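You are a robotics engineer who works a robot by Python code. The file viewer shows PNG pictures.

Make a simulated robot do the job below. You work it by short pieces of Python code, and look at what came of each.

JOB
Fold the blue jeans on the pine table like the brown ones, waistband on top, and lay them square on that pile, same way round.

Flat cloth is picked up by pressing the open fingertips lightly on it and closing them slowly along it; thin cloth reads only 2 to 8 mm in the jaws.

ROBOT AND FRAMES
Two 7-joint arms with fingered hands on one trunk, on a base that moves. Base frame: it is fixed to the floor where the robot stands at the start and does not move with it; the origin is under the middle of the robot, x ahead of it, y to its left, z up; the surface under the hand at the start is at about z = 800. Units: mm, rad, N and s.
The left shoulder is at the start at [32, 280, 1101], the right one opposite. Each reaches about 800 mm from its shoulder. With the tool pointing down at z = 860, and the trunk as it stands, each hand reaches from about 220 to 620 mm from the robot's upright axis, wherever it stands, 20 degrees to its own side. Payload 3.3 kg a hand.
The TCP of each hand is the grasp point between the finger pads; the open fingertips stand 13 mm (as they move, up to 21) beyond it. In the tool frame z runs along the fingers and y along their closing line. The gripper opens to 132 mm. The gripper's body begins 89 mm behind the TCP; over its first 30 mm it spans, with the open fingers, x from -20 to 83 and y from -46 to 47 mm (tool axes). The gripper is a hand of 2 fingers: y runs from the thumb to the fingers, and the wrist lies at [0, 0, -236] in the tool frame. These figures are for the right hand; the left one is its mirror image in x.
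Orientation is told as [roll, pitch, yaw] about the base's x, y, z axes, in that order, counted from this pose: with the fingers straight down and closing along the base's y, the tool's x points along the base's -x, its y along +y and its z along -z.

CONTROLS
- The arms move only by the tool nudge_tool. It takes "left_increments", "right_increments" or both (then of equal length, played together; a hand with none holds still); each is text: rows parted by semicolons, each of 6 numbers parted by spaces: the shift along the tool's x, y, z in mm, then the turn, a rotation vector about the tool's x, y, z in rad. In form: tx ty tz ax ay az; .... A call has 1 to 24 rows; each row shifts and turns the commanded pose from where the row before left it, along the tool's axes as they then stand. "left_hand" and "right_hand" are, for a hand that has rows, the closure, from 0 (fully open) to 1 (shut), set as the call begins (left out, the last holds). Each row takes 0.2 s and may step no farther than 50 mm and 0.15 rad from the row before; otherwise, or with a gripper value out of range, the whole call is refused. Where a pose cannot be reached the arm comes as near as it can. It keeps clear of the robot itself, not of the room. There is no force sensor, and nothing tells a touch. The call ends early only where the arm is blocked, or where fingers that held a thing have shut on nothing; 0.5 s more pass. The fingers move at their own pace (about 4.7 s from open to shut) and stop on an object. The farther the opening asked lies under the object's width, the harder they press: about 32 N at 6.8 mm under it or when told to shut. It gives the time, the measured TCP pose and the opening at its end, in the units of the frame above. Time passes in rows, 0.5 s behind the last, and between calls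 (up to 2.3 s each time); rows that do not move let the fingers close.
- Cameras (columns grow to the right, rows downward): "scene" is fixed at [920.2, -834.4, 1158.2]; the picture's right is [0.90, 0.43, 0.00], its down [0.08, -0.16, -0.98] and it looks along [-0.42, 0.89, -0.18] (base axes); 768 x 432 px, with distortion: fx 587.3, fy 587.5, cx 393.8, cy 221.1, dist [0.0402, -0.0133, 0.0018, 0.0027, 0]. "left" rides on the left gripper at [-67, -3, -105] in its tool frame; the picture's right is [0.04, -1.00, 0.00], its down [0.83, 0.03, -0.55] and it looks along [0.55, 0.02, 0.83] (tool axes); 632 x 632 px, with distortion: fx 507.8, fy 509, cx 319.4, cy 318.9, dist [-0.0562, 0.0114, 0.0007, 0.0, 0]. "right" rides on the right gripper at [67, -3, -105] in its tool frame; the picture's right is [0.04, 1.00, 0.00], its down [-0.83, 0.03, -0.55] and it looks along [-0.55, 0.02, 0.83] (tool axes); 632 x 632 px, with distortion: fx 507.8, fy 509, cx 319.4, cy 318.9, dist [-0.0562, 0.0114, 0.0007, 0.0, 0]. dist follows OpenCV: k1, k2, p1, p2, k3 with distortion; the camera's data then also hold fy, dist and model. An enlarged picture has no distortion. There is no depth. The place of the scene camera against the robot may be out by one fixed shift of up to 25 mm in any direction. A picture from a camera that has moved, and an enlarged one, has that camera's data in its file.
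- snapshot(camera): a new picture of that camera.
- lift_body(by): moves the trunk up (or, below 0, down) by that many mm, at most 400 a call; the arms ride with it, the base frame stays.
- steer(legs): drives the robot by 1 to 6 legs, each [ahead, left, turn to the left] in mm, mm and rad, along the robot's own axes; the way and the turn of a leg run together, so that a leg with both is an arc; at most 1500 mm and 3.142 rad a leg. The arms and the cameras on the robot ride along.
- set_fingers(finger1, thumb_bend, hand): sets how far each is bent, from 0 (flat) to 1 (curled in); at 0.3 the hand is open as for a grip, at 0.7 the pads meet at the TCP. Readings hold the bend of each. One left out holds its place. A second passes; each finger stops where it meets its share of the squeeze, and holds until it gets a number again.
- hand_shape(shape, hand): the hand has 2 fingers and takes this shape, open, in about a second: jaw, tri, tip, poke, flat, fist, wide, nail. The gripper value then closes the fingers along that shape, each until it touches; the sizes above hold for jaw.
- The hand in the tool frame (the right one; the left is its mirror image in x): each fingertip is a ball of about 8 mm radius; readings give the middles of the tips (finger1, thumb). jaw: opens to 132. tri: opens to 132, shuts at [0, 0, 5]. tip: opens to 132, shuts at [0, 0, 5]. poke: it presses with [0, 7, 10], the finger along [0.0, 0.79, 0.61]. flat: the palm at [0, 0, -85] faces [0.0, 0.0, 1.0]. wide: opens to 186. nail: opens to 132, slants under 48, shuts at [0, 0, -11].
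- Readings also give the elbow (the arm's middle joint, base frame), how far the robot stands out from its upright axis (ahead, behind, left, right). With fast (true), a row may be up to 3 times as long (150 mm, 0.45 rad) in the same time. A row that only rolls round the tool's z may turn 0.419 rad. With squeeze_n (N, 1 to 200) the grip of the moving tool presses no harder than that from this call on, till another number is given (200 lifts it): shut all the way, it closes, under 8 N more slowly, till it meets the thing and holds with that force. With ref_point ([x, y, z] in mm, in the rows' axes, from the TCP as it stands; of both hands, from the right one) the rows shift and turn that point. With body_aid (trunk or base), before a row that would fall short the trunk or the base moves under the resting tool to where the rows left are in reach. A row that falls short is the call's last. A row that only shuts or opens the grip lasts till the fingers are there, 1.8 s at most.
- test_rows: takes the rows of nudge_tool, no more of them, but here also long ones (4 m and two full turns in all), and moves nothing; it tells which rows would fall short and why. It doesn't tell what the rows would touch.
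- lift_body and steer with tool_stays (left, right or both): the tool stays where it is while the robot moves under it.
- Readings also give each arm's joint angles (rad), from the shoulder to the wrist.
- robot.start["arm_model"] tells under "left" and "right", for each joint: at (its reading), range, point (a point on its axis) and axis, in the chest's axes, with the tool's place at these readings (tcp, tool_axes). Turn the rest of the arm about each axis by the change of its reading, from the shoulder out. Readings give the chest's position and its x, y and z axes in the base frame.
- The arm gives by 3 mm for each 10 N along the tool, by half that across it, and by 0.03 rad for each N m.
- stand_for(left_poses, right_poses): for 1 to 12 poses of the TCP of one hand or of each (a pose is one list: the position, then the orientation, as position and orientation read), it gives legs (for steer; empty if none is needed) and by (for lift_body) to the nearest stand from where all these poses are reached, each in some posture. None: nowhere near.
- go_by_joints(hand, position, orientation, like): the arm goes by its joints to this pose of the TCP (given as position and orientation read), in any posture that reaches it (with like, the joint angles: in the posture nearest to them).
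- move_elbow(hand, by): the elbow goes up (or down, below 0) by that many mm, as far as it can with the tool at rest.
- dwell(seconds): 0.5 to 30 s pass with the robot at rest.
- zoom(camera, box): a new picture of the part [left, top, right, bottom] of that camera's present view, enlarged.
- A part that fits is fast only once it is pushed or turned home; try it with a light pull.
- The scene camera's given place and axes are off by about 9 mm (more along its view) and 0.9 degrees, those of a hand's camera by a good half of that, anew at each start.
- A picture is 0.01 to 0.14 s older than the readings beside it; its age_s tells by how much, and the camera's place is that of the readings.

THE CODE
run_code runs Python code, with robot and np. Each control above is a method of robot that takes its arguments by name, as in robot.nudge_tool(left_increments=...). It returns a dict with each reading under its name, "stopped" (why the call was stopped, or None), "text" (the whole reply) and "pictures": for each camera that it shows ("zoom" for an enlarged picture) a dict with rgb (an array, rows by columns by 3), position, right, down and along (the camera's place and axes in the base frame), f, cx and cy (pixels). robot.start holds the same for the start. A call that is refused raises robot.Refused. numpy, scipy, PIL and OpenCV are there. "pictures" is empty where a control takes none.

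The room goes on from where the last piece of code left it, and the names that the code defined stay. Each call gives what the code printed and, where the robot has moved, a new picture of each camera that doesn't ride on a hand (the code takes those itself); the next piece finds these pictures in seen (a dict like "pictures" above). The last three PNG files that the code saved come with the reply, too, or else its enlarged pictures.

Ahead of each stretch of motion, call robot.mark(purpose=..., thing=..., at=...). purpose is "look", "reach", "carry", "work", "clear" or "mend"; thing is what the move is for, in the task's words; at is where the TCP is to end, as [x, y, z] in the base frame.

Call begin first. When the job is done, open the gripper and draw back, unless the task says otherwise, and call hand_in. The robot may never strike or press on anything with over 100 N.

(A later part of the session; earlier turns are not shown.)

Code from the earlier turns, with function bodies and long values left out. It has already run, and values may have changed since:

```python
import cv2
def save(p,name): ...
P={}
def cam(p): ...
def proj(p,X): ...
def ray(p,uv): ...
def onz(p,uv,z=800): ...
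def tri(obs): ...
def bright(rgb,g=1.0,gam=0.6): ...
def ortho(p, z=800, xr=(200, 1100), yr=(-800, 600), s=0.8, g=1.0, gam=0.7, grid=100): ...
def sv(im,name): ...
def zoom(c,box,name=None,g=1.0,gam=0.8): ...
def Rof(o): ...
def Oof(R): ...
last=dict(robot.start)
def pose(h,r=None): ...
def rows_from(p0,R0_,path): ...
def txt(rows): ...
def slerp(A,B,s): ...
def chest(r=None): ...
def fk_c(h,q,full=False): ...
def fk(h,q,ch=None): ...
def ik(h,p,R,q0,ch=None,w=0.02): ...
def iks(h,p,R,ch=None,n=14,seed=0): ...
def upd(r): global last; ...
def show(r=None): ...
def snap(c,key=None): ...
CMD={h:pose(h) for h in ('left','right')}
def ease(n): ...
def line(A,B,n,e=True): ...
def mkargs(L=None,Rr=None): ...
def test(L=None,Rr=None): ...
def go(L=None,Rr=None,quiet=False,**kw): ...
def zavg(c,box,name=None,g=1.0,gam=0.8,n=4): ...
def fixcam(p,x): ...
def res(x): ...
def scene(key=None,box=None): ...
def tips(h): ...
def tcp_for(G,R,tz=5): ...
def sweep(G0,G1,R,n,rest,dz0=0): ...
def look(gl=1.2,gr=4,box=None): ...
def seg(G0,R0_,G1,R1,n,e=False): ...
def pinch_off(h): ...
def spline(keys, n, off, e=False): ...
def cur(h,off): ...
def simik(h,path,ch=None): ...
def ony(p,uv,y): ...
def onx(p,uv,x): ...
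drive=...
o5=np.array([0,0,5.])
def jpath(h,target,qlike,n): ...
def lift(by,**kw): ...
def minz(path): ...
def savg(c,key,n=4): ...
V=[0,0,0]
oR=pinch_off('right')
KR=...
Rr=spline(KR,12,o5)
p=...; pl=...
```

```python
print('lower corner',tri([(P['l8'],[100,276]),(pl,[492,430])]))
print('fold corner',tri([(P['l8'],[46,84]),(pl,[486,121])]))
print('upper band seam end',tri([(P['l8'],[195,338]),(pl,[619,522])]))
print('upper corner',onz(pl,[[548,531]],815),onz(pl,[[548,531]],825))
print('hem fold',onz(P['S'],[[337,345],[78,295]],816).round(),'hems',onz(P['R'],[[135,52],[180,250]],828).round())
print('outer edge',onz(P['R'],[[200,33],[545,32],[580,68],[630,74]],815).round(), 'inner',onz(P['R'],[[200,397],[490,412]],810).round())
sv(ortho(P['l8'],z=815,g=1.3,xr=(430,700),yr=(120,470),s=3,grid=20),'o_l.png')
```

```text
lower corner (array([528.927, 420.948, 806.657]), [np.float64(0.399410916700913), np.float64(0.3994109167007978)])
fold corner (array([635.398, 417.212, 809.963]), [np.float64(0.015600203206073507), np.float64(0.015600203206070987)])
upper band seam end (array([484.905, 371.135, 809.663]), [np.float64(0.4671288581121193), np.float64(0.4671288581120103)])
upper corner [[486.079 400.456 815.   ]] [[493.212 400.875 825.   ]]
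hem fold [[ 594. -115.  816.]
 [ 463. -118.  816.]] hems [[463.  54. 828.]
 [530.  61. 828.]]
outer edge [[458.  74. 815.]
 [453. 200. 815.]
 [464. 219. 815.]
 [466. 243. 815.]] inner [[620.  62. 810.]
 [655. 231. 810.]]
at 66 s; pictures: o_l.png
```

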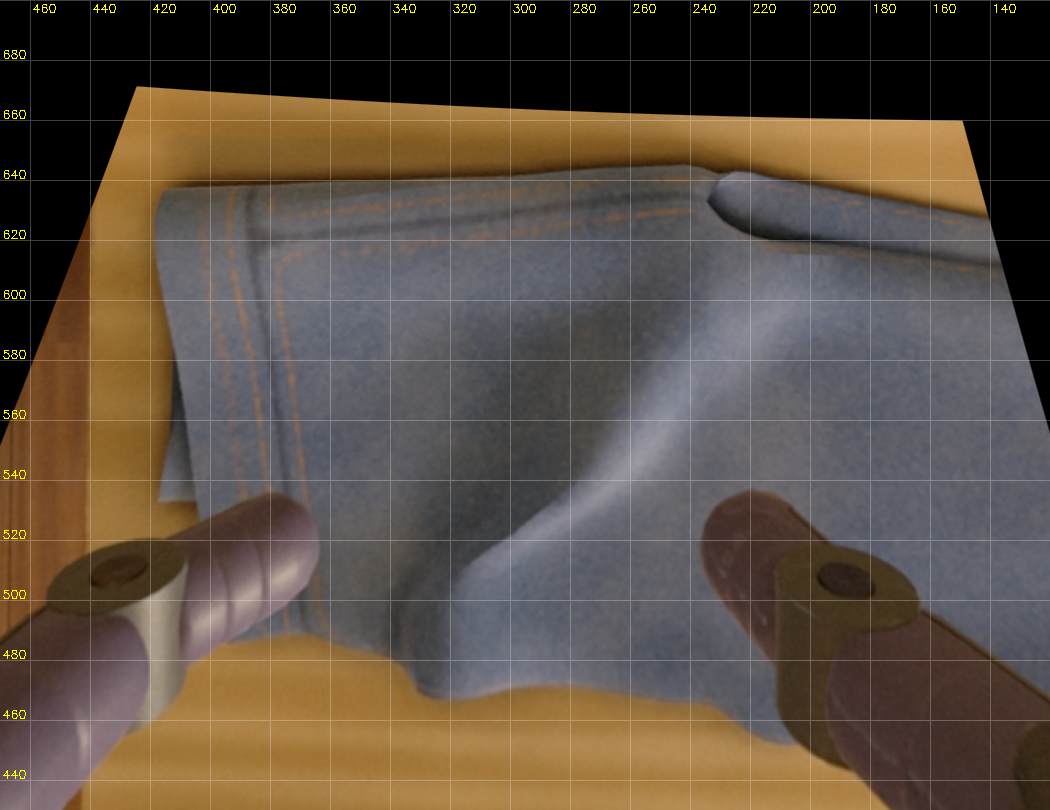

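```python
p=scene('S',[440,262,540,322]);sv(bright(p['rgb'],1.6,0.8),'s.png')
im=bright(p['rgb'],1.6,0.8).copy()
for x in (485,530,560,580,600,620,636):
    for z in (800,810,820,830):
        u,v=proj(p,[x,415,z])[0];cv2.circle(im,(int(u),int(v)),2,(255,0,0),-1)
    cv2.putText(im,str(x),(int(u)-12,int(v)-8),0,0.4,(255,255,0),1)
for z in (800,810,820,830):
    u,v=proj(p,[645,232,z])[0];cv2.circle(im,(int(u),int(v)),2,(0,255,0),-1)
u,v=proj(p,[600,452,800])[0];cv2.circle(im,(int(u),int(v)),3,(0,0,255),-1)
u,v=proj(p,[680,452,800])[0];cv2.circle(im,(int(u),int(v)),3,(0,0,255),-1)
sv(im,'s.png')
```

```text
at 66 s; pictures: s.png
```

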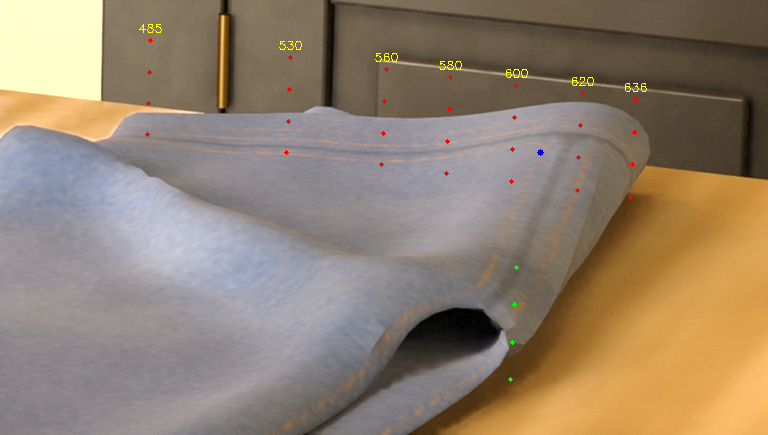

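```python
robot.mark(purpose='reach',thing='waist of the blue jeans',at=[604,360,822])
drive([[0,-215,0]],tool_stays='left')
print(last['left_joint angles'],pose('left')[0],Oof(pose('left')[1]))
b=last['robot x, y, heading']
KL=[cur('left',o5),([603,372,880],V),([604,360,817],V)]
KR=[cur('right',o5),([530,b[1]-130,925],[0.8,0,0])]
L=spline(KL,9,o5,True);Rr=spline(KR,9,o5,True)
if 'short' not in test(L,Rr):
    go(L,Rr)
    print(tips('left'))
    p=scene('S',[440,242,560,322]);sv(bright(p['rgb'],1.6,0.8),'s.png')
    sv(bright(snap('left','L')['rgb'],1.3,0.8),'l.png')
```

```text
None 71.0 [151.6, -67.7, -0.008] L [602.949 405.523 957.501] R [ 510.547 -123.864  897.216] 59.5 55.7
[2.189, 0.71, -2.478, 1.206, -1.258, 0.581, -2.756] [603.  405.7 962.9] [-0.005  0.    -0.005]
every row is in reach
left fingertips at the last pose, as now bent (base frame): [[605.0, 395.0, 821.0], [605.0, 319.0, 821.0]]
right fingertips at the last pose, as now bent (base frame): [[526.0, -175.0, 953.0], [527.0, -225.0, 901.0]]
left cmd [604. 360. 822.] err [ 1.3 -2.3  3.3] rot [-0.003  0.    -0.005] w 59.7 tips [[-0.1, 37.5, 5.3], [0.2, -37.8, 5.5]] q [1.796, 0.728, -2.251, 1.267, -1.075, 0.3, -2.578]
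right cmd [ 530.  -201.3  928.5] err [-3.6 -2.6  2. ] rot [ 0.01  -0.003  0.007] w 55.7 tips [[0.8, 36.0, 4.9], [-0.3, -36.4, 5.2]] q [1.798, 0.904, -2.03, 1.962, -0.513, 0.386, 1.164]
t 73.3 chest [164.7, -67.0, 1184.6]
[[605.587 395.183 819.888]
 [604.911 319.885 819.913]]
at 73 s; pictures: scene, s.png, l.png
```

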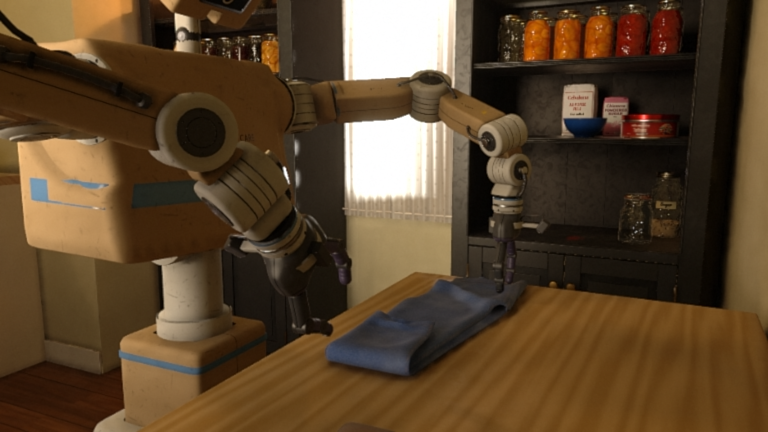

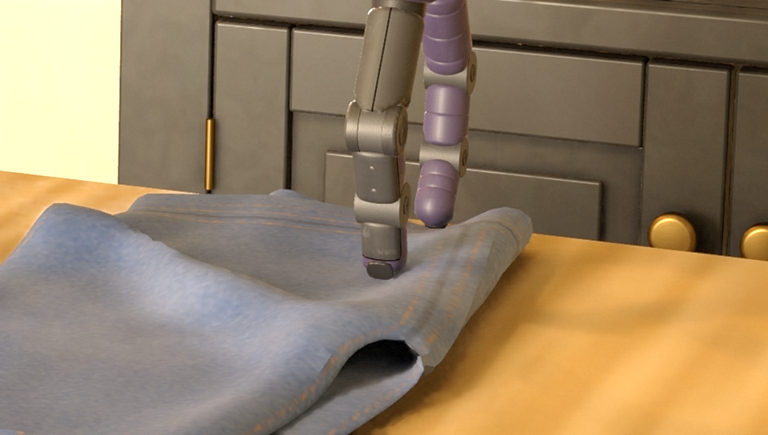

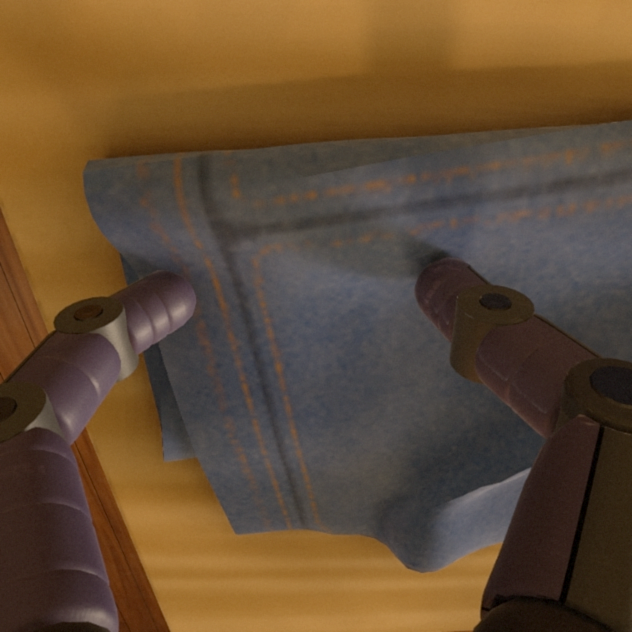

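```python
robot.mark(purpose='mend',thing='align the upper waist half of the blue jeans with the lower',at=[636,364,820])
KL=[cur('left',o5),([611,361,814.5],[0,0,-0.06]),([623,363,814.5],[0,0,-0.16]),([635,365,815],[0,0,-0.26])]
L=spline(KL,8,o5)
if 'short' not in test(L):
    go(L)
    print(tips('left'))
    p=scene('S',[440,242,560,322]);sv(bright(p['rgb'],1.6,0.8),'s.png')
    sv(bright(snap('left','L')['rgb'],1.3,0.8),'l.png')
    sv(ortho(P['L'],z=810,g=1.3,xr=(440,720),yr=(220,480),s=3,grid=20),'o_l.png')
```

```text
every row is in reach
left fingertips at the last pose, as now bent (base frame): [[646.0, 399.0, 819.0], [626.0, 326.0, 819.0]]
left cmd [635. 365. 820.] err [ 1.4 -2.5  3.6] rot [-0.001 -0.002  0.002] w 59.5 tips [[-0.6, 36.6, 5.6], [0.2, -37.8, 5.5]] q [1.765, 0.592, -2.353, 1.031, -1.014, 0.456, -2.88]
t 75.5 chest [164.7, -67.1, 1184.6]
[[646.329 397.733 818.001]
 [626.573 325.999 818.1  ]]
at 76 s; pictures: scene, s.png, l.png, o_l.png
```

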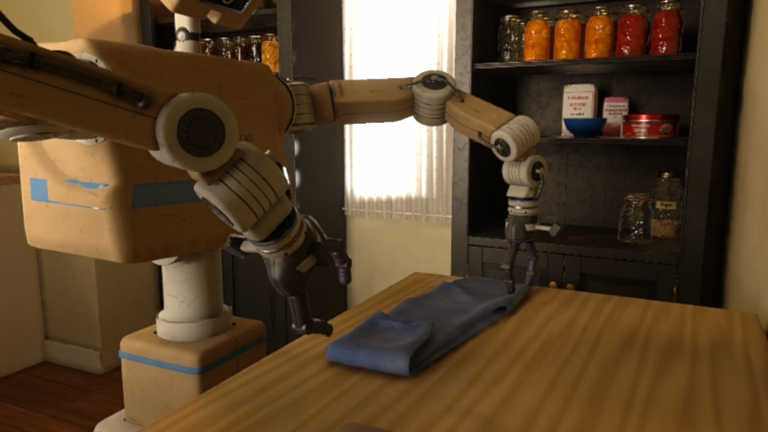

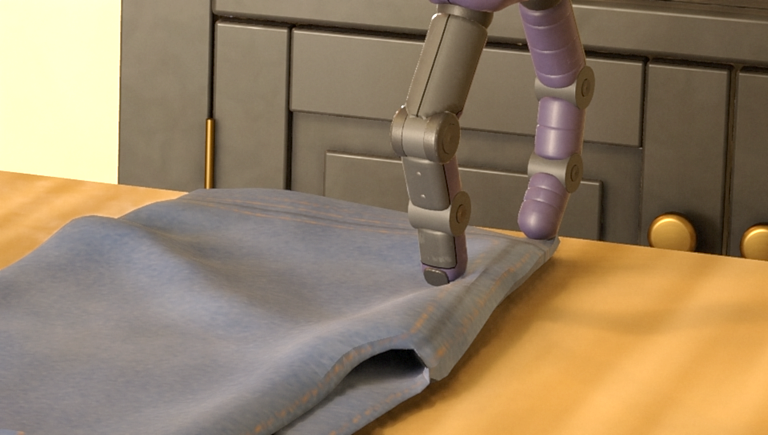

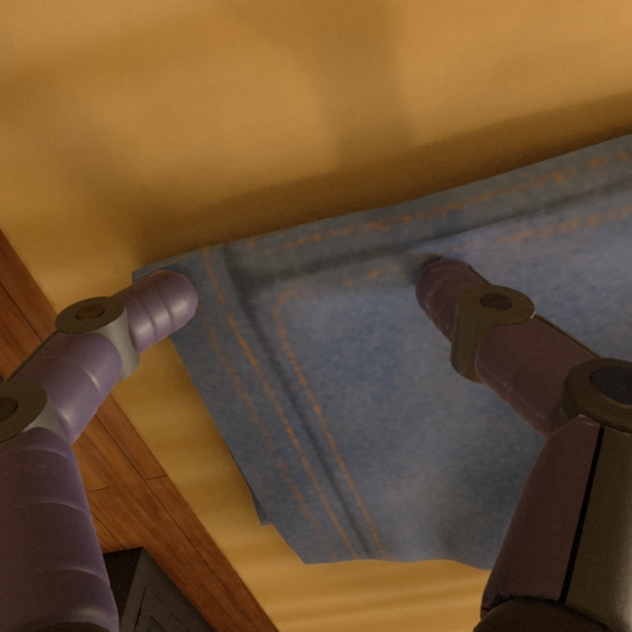

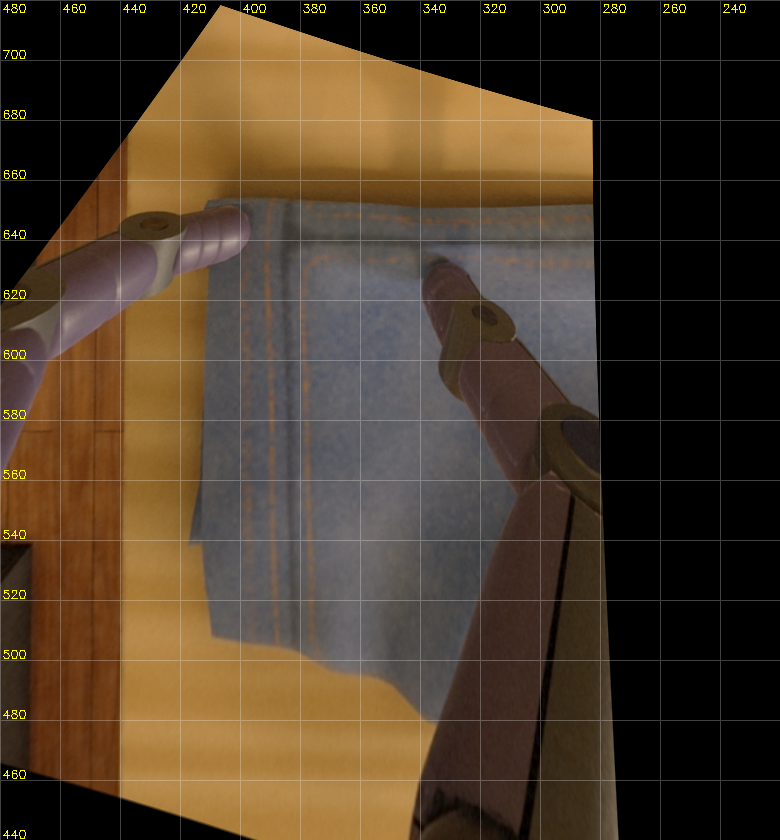

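```python
robot.mark(purpose='reach',thing='waistband of the blue jeans',at=[591,391,815])
KL=[cur('left',o5),([630,368,848],[0,0,-0.2]),([592,390,858],[-0.07,0,0])]
L=spline(KL,7,o5)
if 'short' not in test(L):
    go(L,left_hand=0.6)
    print(tips('left'))
    p=scene('S',[440,242,560,322]);sv(bright(p['rgb'],1.6,0.8),'s.png')
    sv(bright(snap('left','l10')['rgb'],1.3,0.8),'l.png')
    sv(ortho(P['l10'],z=812,g=1.3,xr=(440,720),yr=(220,480),s=3,grid=20),'o_l.png')
```

```text
every row is in reach
left fingertips at the last pose, as now bent (base frame): [[593.0, 424.0, 859.0], [593.0, 349.0, 865.0]]
left cmd [592.  390.3 863. ] err [ 43.5 -27.2 -13.2] rot [ 0.069 -0.01  -0.227] w 72.5 tips [[0.7, 32.0, 4.5], [0.1, -33.9, 5.6]] q [1.833, 0.609, -2.346, 1.072, -1.072, 0.461, -2.855]
!! stopped in row 3 (left hand): the held thing left the tool; the commanded pose is now the measured one time: 76.5
left_position: [635.5, 363.1, 849.8]
left_orientation: [0.0, -0.002, -0.227]
left_grip_width: 72.5
left_shape: jaw
left_bend: [0.56, 0.43]
left_fingertips: [[0.7, 32.0, 4.5], [0.1, -33.9, 5.6]]
left_joint angles: [1.833, 0.609, -2.346, 1.072, -1.072, 0.461, -2.855]
left_elbow: [430.0, 362.0, 1224.0]
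right_position: [526.7, -204.3, 930.2]
right_orientation: [0.808, -0.003, 0.007]
right_grip_width: 55.7
right_shape: jaw
right_bend: [0.53, 0.53]
right_fingertips: [[0.8, 36.0, 4.9], [-0.3, -36.4, 5.2]]
right_joint angles: [1.798, 0.902, -2.03, 1.96, -0.515, 0.386, 1.162]
right_elbow: [377.0, -561.0, 1212.0]
left joints allow a turn about the tool's z of: [0.175, -6.109]
trunk travel left (down, up): [-466.0, 294.0]
robot x, y, heading: [151.6, -67.6, -0.008]
stands out: [570.0, 290.0, 500.0, 560.0]
chest position: [164.9, -67.1, 1184.6]
chest axes: [[0.9995, -0.004, -0.0324], [0.004, 1.0, -0.0002], [0.0324, 0.0001, 0.9995]]
stopped in row 3 (left hand): the held thing left the tool; the commanded pose is now the measured one
t 76.5 chest [164.9, -67.1, 1184.6]
[[642.029 394.435 845.299]
 [627.784 330.09  844.2  ]]
at 77 s; pictures: scene, s.png, l.png, o_l.png
```

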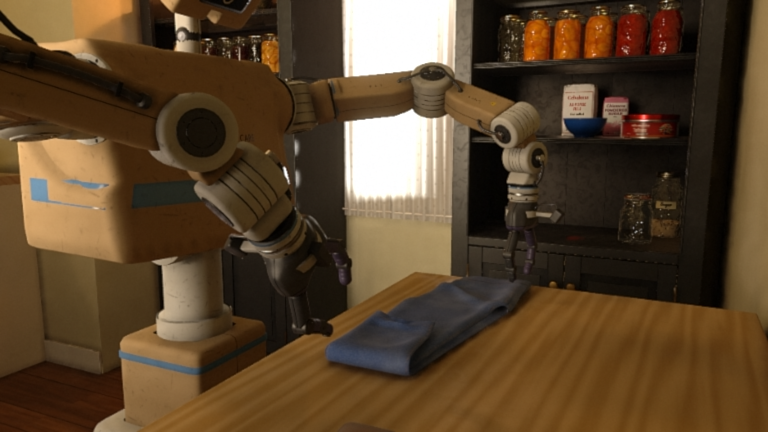

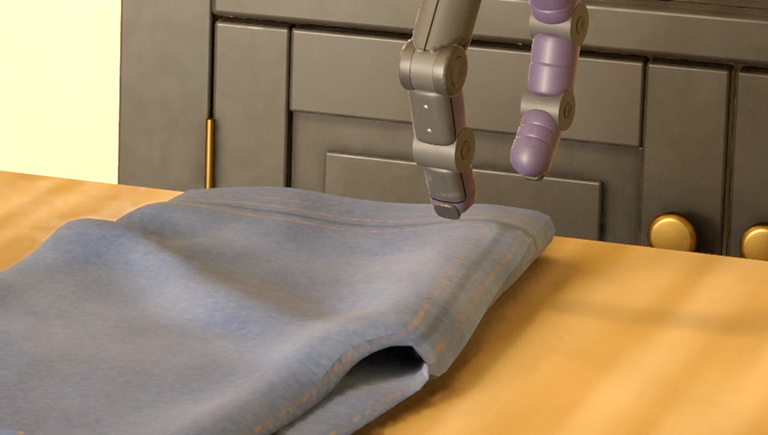

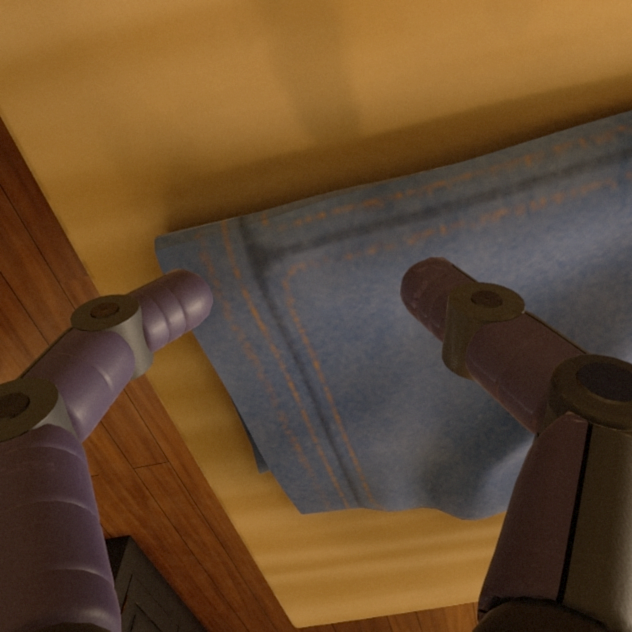

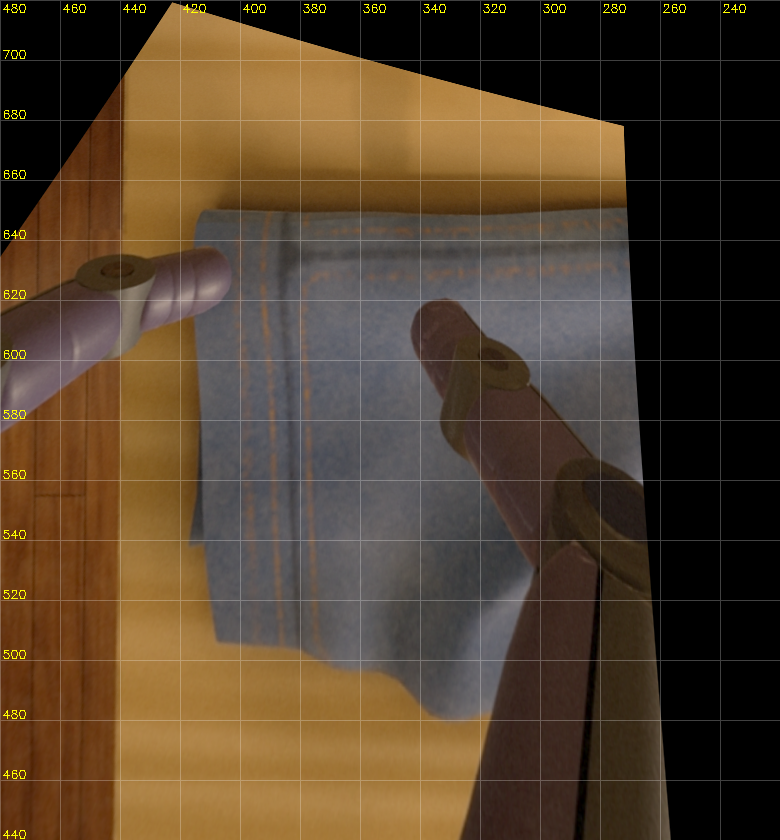

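```python
CMD['left']=pose('left')
RL=Rof([-0.06,0,0])
KL=[cur('left',o5),([603,384,850],[-0.04,0,-0.06]),([592,391,835],[-0.06,0,0])]
L=spline(KL,6,o5)
go(L,left_hand=0.58)
print(tips('left'),last['left_bend'])
sv(bright(snap('left','l11')['rgb'],1.3,0.8),'l.png')
```

```text
left cmd [592.  391.3 840. ] err [-0.8 -0.1  0.4] rot [ 0.004 -0.002  0.   ] w 54.2 tips [[0.1, 35.5, 4.5], [0.0, -36.1, 5.5]] q [1.854, 0.834, -2.283, 1.264, -1.086, 0.361, -2.686]
t 79.0 chest [164.6, -66.8, 1184.6]
[[591.113 426.392 833.92 ]
 [591.207 354.849 836.929]] [0.54, 0.54]
at 79 s; pictures: scene, l.png
```

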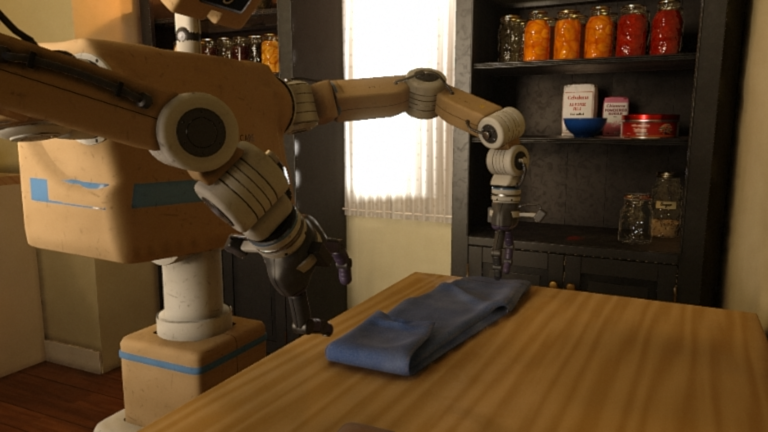

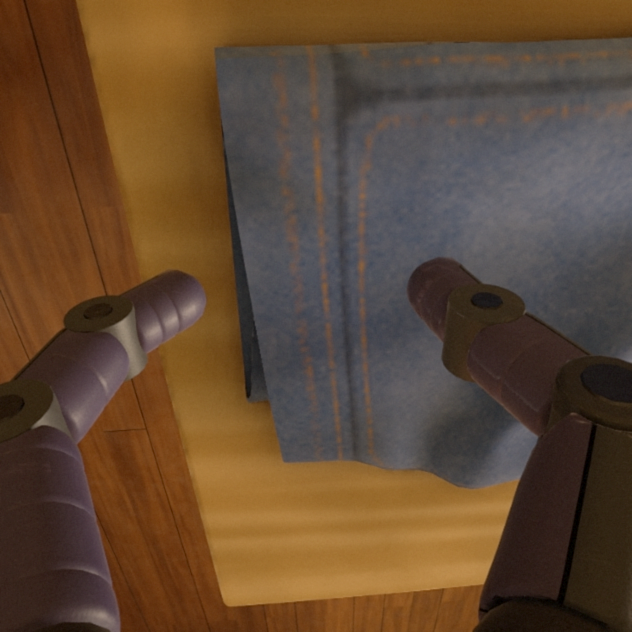

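```python
GL=np.array([592,391,809.5])
go(line(CMD['left'],(tcp_for(GL,RL),RL),3,False))
print(tips('left'),last['left_bend'])
sv(bright(snap('left','L')['rgb'],1.3,0.8),'l.png')
```

```text
left cmd [592.  391.3 814.5] err [-0.8 -0.3  2.5] rot [ 0.004 -0.002  0.   ] w 54.6 tips [[0.1, 35.5, 4.5], [0.0, -36.1, 5.5]] q [1.785, 0.82, -2.279, 1.232, -1.033, 0.349, -2.684]
t 79.8 chest [164.5, -67.0, 1184.7]
[[591.113 426.192 810.52 ]
 [591.207 354.649 813.529]] [0.54, 0.54]
at 80 s; pictures: scene, l.png
```

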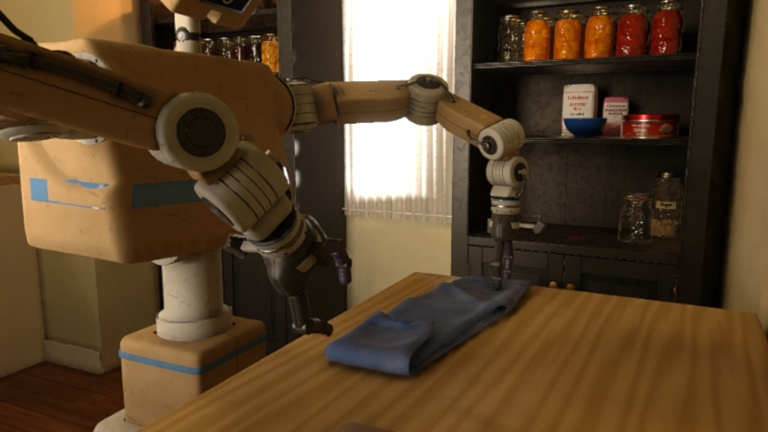

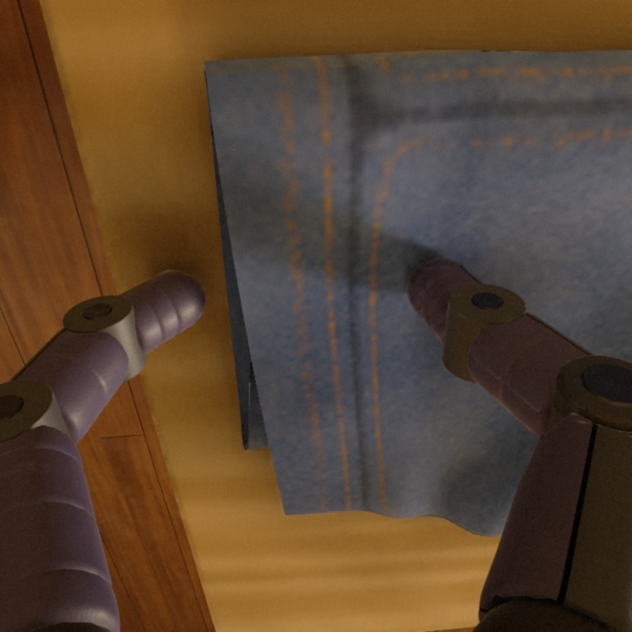

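```python
robot.mark(purpose='work',thing='pinch the waistband of the blue jeans',at=[592,365,815])
RL=Rof([-0.08,0,0])
go(sweep(GL+[0,0,-0.8],GL+[0,-26,0],RL,9,3),left_hand=1)
print(tips('left'),last['left_bend'])
sv(bright(snap('left','L')['rgb'],1.3,0.8),'l.png')
p=scene('S',[440,242,560,322]);sv(bright(p['rgb'],1.6,0.8),'s.png')
```

```text
left cmd [592.  365.4 814.5] err [-0.4 -0.8  1.5] rot [0.005 0.    0.   ] w 18.7 tips [[-0.5, 22.6, 1.3], [0.2, 3.5, -0.6]] q [1.778, 0.81, -2.243, 1.292, -1.033, 0.325, -2.62]
t 82.7 chest [164.5, -67.1, 1184.6]
[[592.1   387.039 813.01 ]
 [591.4   368.135 816.336]] [0.62, 0.77]
at 83 s; pictures: scene, l.png, s.png
```

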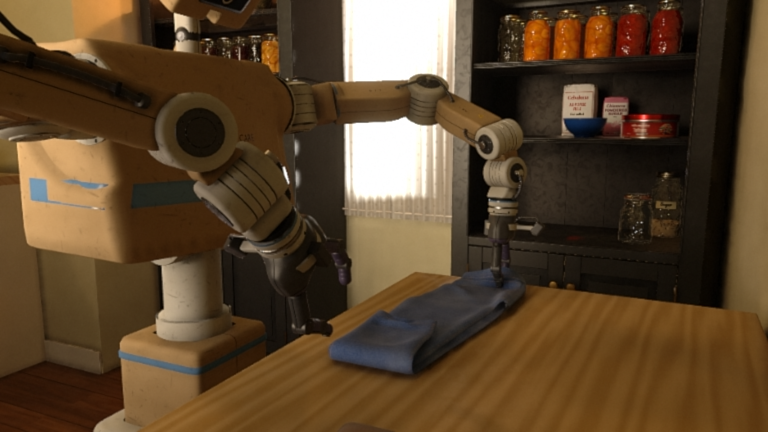

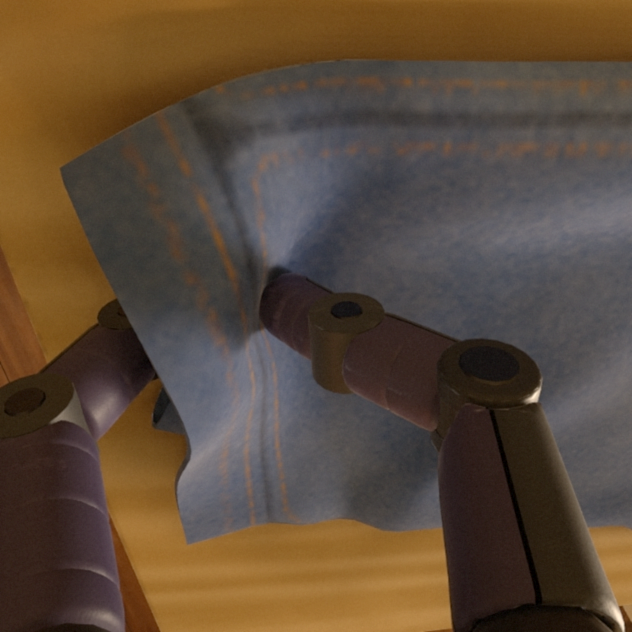

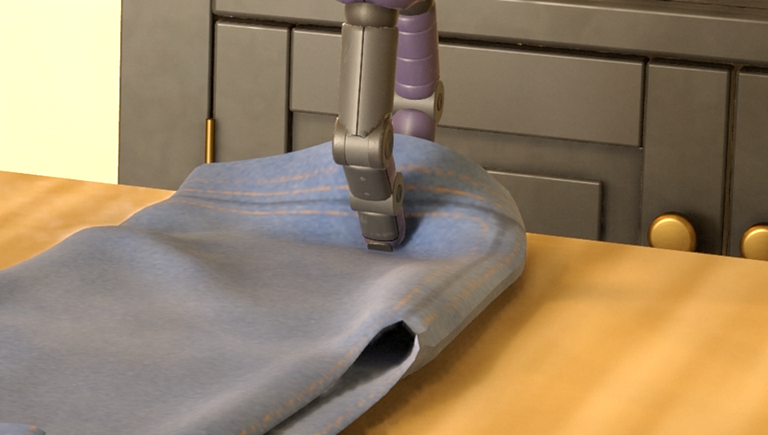

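```python
oL=pinch_off('left')
KL=[cur('left',oL),([592,368,865],[-0.1,0,0]),([592,328,940],[0.05,0,0]),([592,255,995],[0.35,0,0])]
L=spline(KL,11,oL,True)
if 'short' not in test(L):
    robot.mark(purpose='work',thing='fold the waist of the blue jeans over the hems',at=[592,-55,870])
    go(L)
    print(tips('left'))
    sv(bright(snap('left','L')['rgb'],1.3,0.8),'l.png')
    p=scene('S',[310,170,600,400]);sv(bright(p['rgb'],1.5,0.8),'s.png')
```

```text
every row is in reach
left fingertips at the last pose, as now bent (base frame): [[591.0, 266.0, 997.0], [591.0, 246.0, 993.0]]
left cmd [591.8 242.6 990.9] err [-0.5 -0.6  0.4] rot [-0.001 -0.003  0.002] w 12.4 tips [[-0.4, 25.1, 3.6], [1.1, 6.1, -0.1]] q [2.251, 0.218, -2.361, 1.559, -1.333, 0.503, -2.056]
t 86.4 chest [164.8, -68.1, 1184.3]
[[591.735 266.819 996.501]
 [590.282 247.696 993.477]]
at 87 s; pictures: scene, l.png, s.png
```

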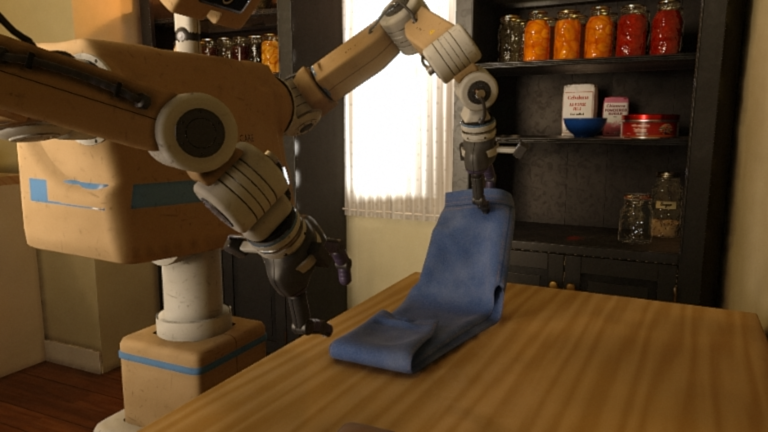

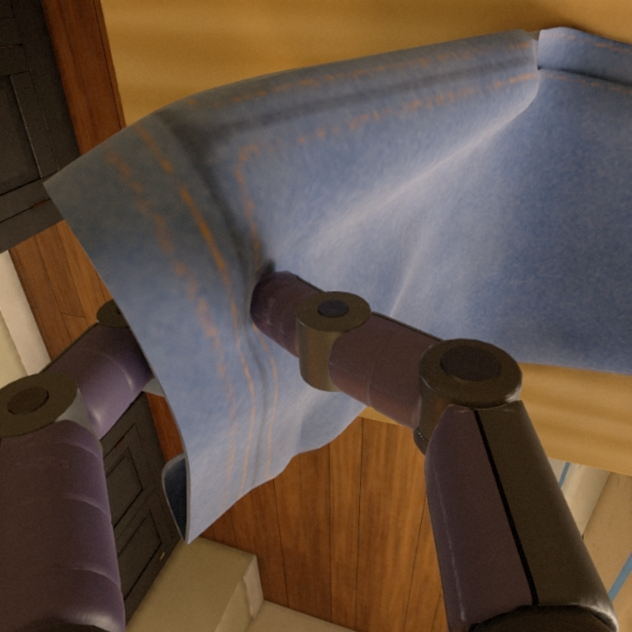

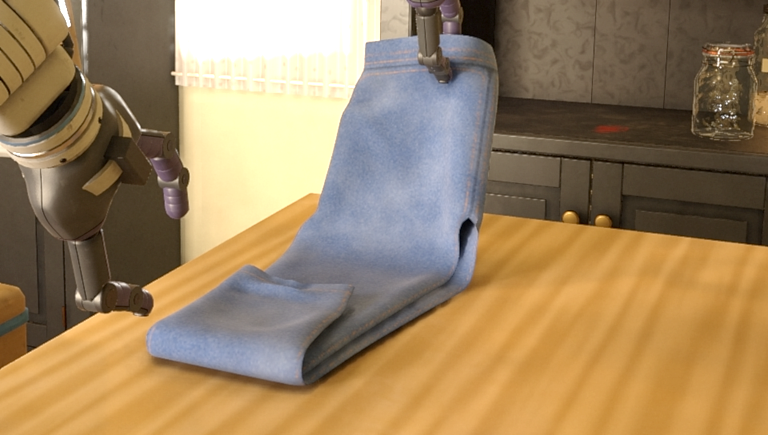

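```python
print('hem fold before',onz(P['S'],[[303,372],[149,343]],816).round())
robot.mark(purpose='work',thing='fold the waist of the blue jeans over the hems',at=[592,-55,870])
drive([[0,-200,0.008]])
sv(bright(snap('left','L')['rgb'],1.3,0.8),'l.png')
p=scene('S',[310,170,600,400]);sv(bright(p['rgb'],1.5,0.8),'s.png')
print(Oof(pose('left')[1]),last['left_joint angles'])
```

```text
hem fold before [[ 591. -100.  816.]
 [ 461. -103.  816.]]
None 88.8 [154.1, -269.5, 0.002] L [588.92   60.547 993.921] R [ 526.712 -398.898  927.058] 12.3 55.7
[0.351 0.002 0.009] [2.248, 0.216, -2.367, 1.552, -1.335, 0.504, -2.063]
at 89 s; pictures: scene, l.png, s.png
```

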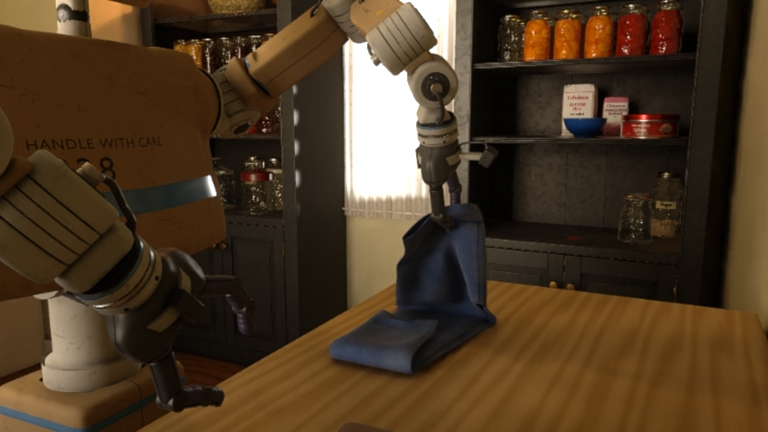

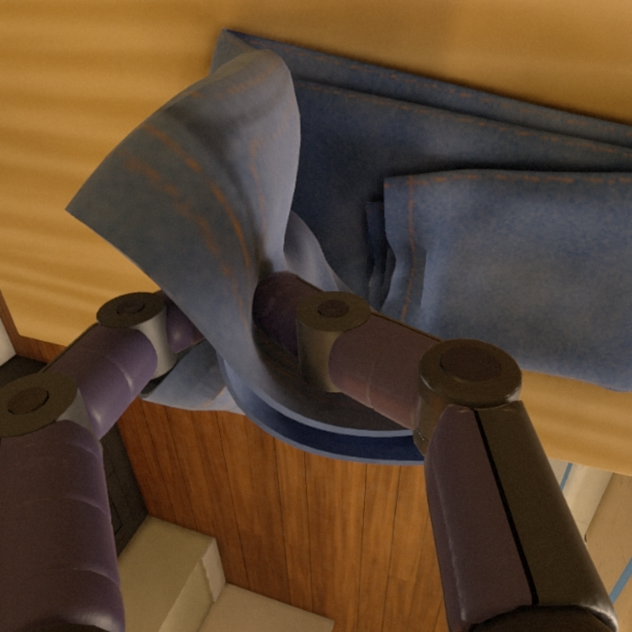

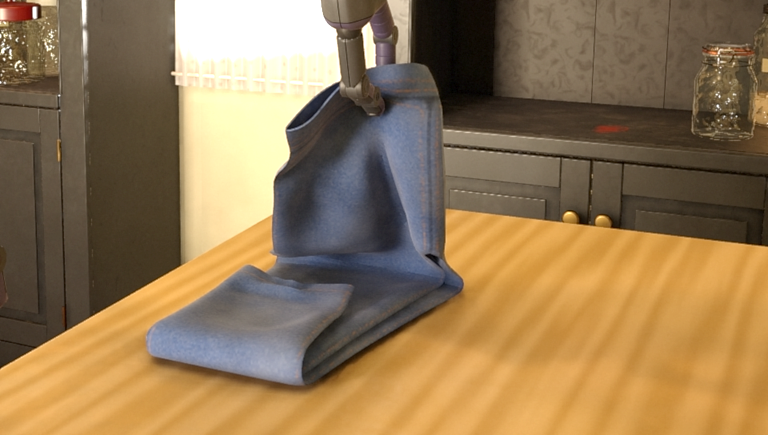

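```python
oL=pinch_off('left');print(oL,cur('left',oL))
print('fold',onz(P['L'],[[224,32]],812).round(),onz(P['S'],[[462,288]],812).round())
for rl in (0.65,0.6,0.55,0.5,0.45):
    KL=[cur('left',oL),([582,5,955],[0.45,0,0]),([578,-32,912],[rl,0,0])]
    L=spline(KL,8,oL,True)
    Lfull=spline(KL+[([592,-54,862],[rl,0,0])],12,oL,True)
    t=robot.test_rows(**mkargs(Lfull))['text'];print(rl,t.split('\n')[0][:140])
    if 'short' not in t:break
if 'short' not in t:
    go(L)
    sv(bright(snap('left','L')['rgb'],1.3,0.8),'l.png')
    p=scene('S',[310,210,560,400]);sv(bright(p['rgb'],1.6,0.8),'s.png')
    sv(bright(savg('right','R')['rgb'],3,0.75),'r.png')
```

```text
[ 0.35 15.6   1.75] (array([589.412,  61.165, 993.491]), array([0.352, 0.005, 0.007]))
fold [[636. 165. 812.]] [[645. 146. 812.]]
0.65 left hand would fall short: row 8, 9, 10, 11 (row 8: the arm would meet the robot's body; short by 16.0 mm and 0.035 rad; the last pose is i
0.6 left hand would fall short: row 8, 9, 11, 12 (row 8: the arm would meet the robot's body; short by 6.0 mm and 0.017 rad; the last pose is in
0.55 left hand would fall short: row 11, 12 (row 11: the arm would meet the robot's body; short by 12.0 mm and 0.0 rad; the last pose is in reach
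0.5 every row is in reach
left cmd [578.4 -46.5 906.1] err [ 0.1 -2.6  1.3] rot [ 0.004 -0.007  0.003] w 12.0 tips [[-0.4, 25.1, 3.6], [-0.2, 7.5, 0.1]] q [2.011, -0.183, -2.398, 1.384, -1.306, 0.496, -1.796]
t 92.0 chest [164.6, -271.1, 1184.6]
at 92 s; pictures: scene, l.png, s.png, r.png
```

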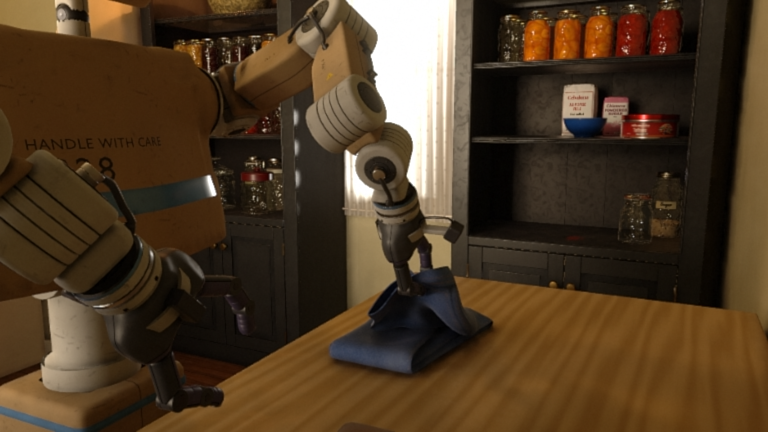

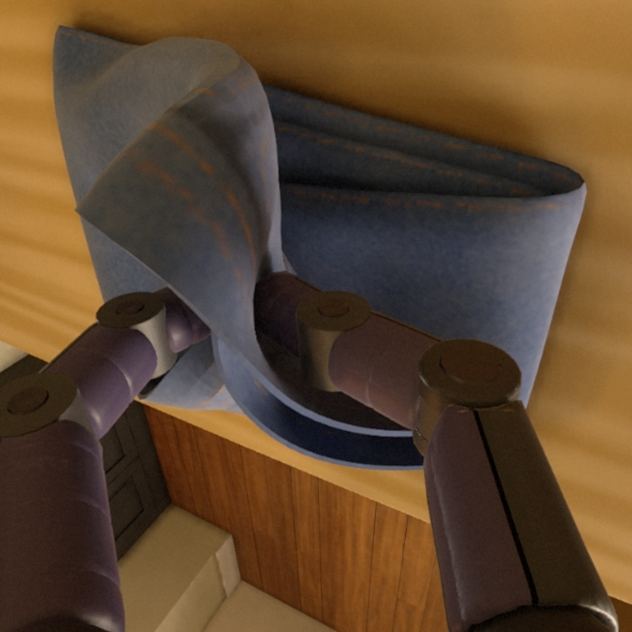

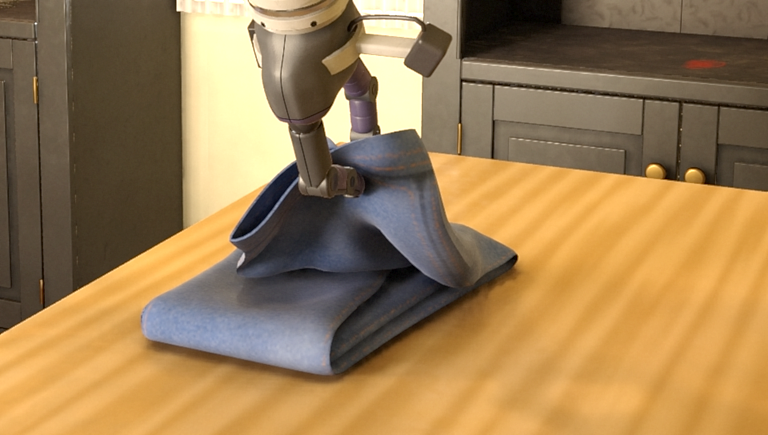

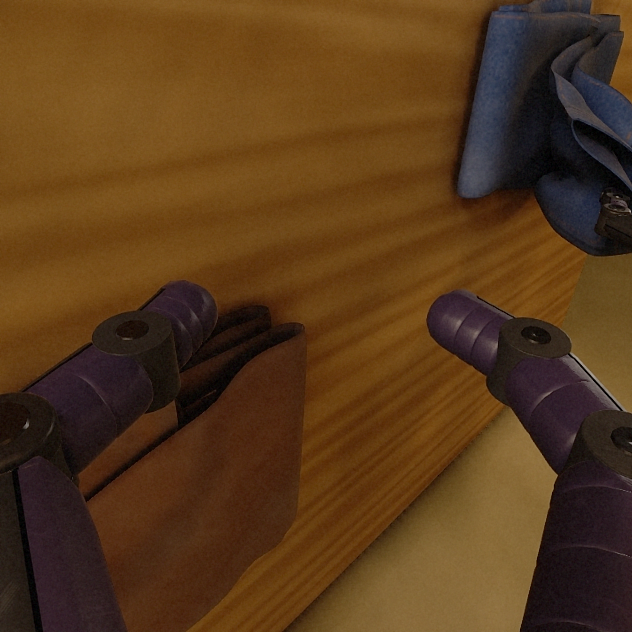

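```python
print('waist fold far corner',tri([(P['L'],[58,28]),(P['S'],[517,258])]), onz(P['L'],[[58,30],[62,150],[100,290]],815).round())
print('hem fold far corner',tri([(P['L'],[584,182]),(P['S'],[333,362])]), onz(P['L'],[[585,190],[530,400]],815).round(),onz(P['R'],[[490,14],[459,190]],815).round())
print('upper corner',tri([(P['R'],[553,68]),(P['S'],[231,240])]))
print('fold corner of waistband',tri([(P['L'],[78,211]),(P['S'],[413,130])]))
print(tips('left'))
```

```text
waist fold far corner (array([635.105, 161.682, 804.264]), [np.float64(0.75552128231555), np.float64(0.7555212823156285)]) [[634. 147. 815.]
 [573. 171. 815.]
 [479. 175. 815.]]
hem fold far corner (array([589.625, -98.287, 813.452]), [np.float64(1.6405425915910927), np.float64(1.6405425915908955)]) [[ 586. -100.  815.]
 [ 493.  -99.  815.]] [[ 465. -120.  815.]
 [ 590. -114.  815.]]
upper corner (array([497.412, -55.194, 853.073]), [np.float64(9.849832643144646), np.float64(9.849832643144534)])
fold corner of waistband (array([611.113, -19.226, 943.431]), [np.float64(0.24016829448439095), np.float64(0.2401682944844407)])
[[578.766 -25.382 916.372]
 [578.655 -42.484 910.936]]
at 92 s; pictures: none, as the robot has not moved
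```

```python
oL=pinch_off('left')
KL=[cur('left',oL),([584,-45,884],[0.49,0,0]),([594,-54,858],[0.47,0,0])]
L=spline(KL,6,oL,True)
if 'short' not in test(L):
    go(L)
    print(tips('left'))
    sv(bright(snap('left','L')['rgb'],1.3,0.8),'l.png')
    p=scene('S',[310,240,530,390]);sv(bright(p['rgb'],1.7,0.8),'s.png')
    zavg('right',[430,0,632,260],'r.png',3.5,0.75)
```

```text
every row is in reach
left fingertips at the last pose, as now bent (base frame): [[594.0, -49.0, 862.0], [594.0, -67.0, 857.0]]
left cmd [593.7 -69.4 852.3] err [ 0.8 -3.2  0.9] rot [ 0.001 -0.007  0.   ] w 12.0 tips [[-0.4, 25.1, 3.6], [-0.2, 7.5, 0.1]] q [1.843, -0.279, -2.484, 1.154, -1.241, 0.501, -1.834]
t 93.9 chest [164.7, -271.2, 1184.5]
[[594.843 -48.599 861.384]
 [594.677 -65.871 856.516]]
at 94 s; pictures: scene, l.png, s.png, r.png
```

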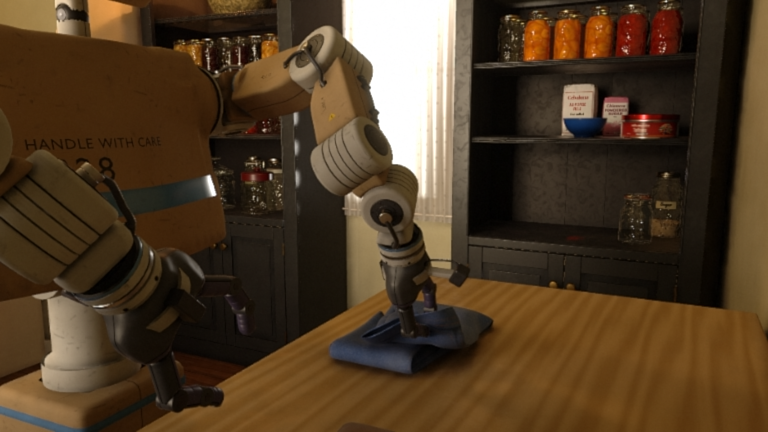

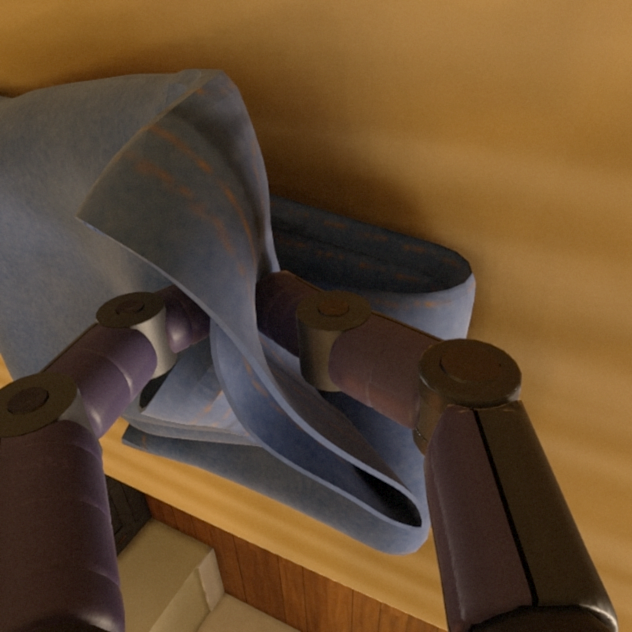

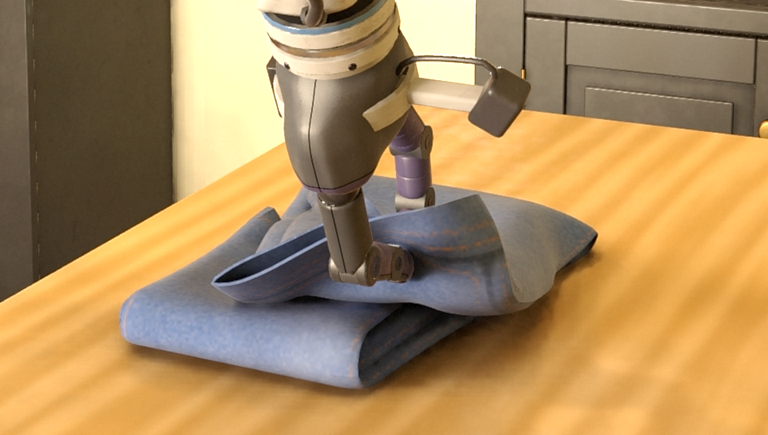

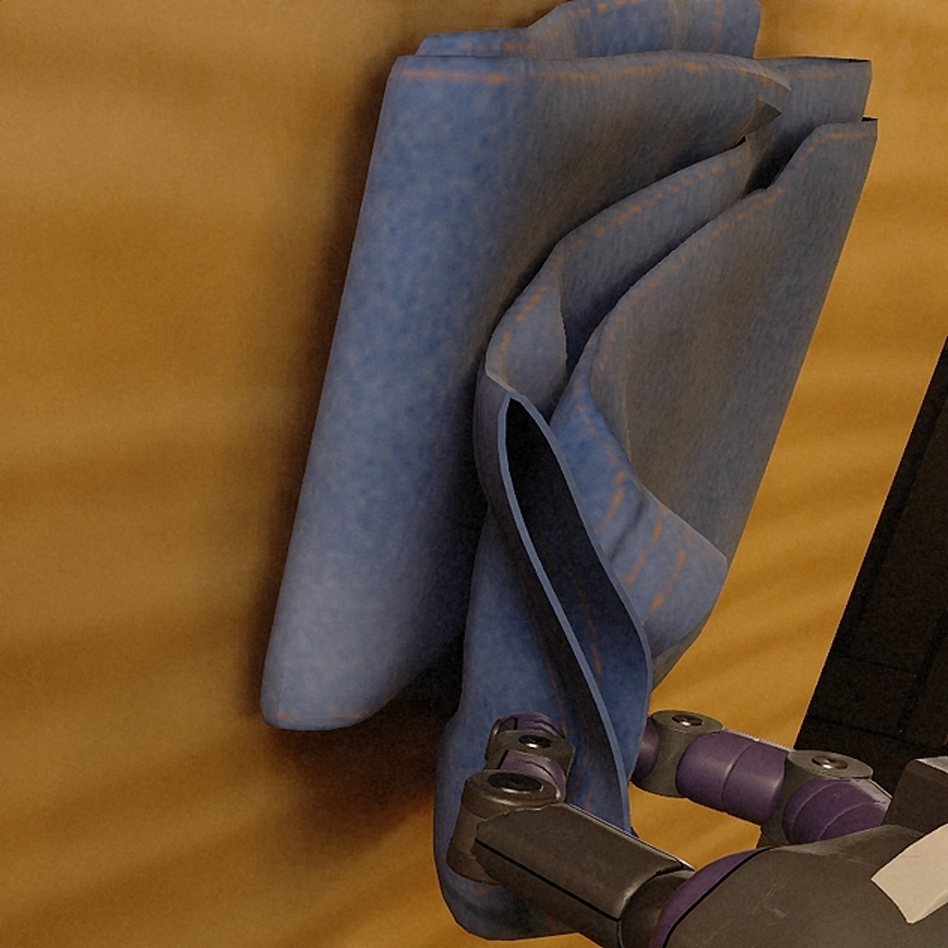

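```python
robot.mark(purpose='clear',thing='waistband of the blue jeans',at=[592,-60,860])
KL=[cur('left',o5),([592,-58,854],[0.25,0,0])]
L=spline(KL,8,o5)
if 'short' not in test(L):
    r=go(L,left_hand=0.55)
    print(tips('left'))
    sv(bright(snap('left','L')['rgb'],1.3,0.8),'l.png')
    p=scene('S',[310,240,530,390]);sv(bright(p['rgb'],1.7,0.8),'s.png')
    zavg('right',[430,0,632,260],'r.png',3.5,0.75)
```

```text
every row is in reach
left fingertips at the last pose, as now bent (base frame): [[592.0, -37.0, 863.0], [592.0, -56.0, 862.0]]
left cmd [592.  -59.2 858.8] err [ 0.1 -3.   1.5] rot [ 0.003 -0.002 -0.002] w 59.6 tips [[0.0, 37.6, 5.4], [0.0, -39.4, 4.7]] q [1.894, 0.035, -2.271, 1.396, -1.192, 0.339, -1.85]
t 96.0 chest [164.7, -270.5, 1184.6]
[[592.167 -24.445 864.484]
 [592.055 -99.169 845.887]]
at 96 s; pictures: scene, l.png, s.png, r.png
```

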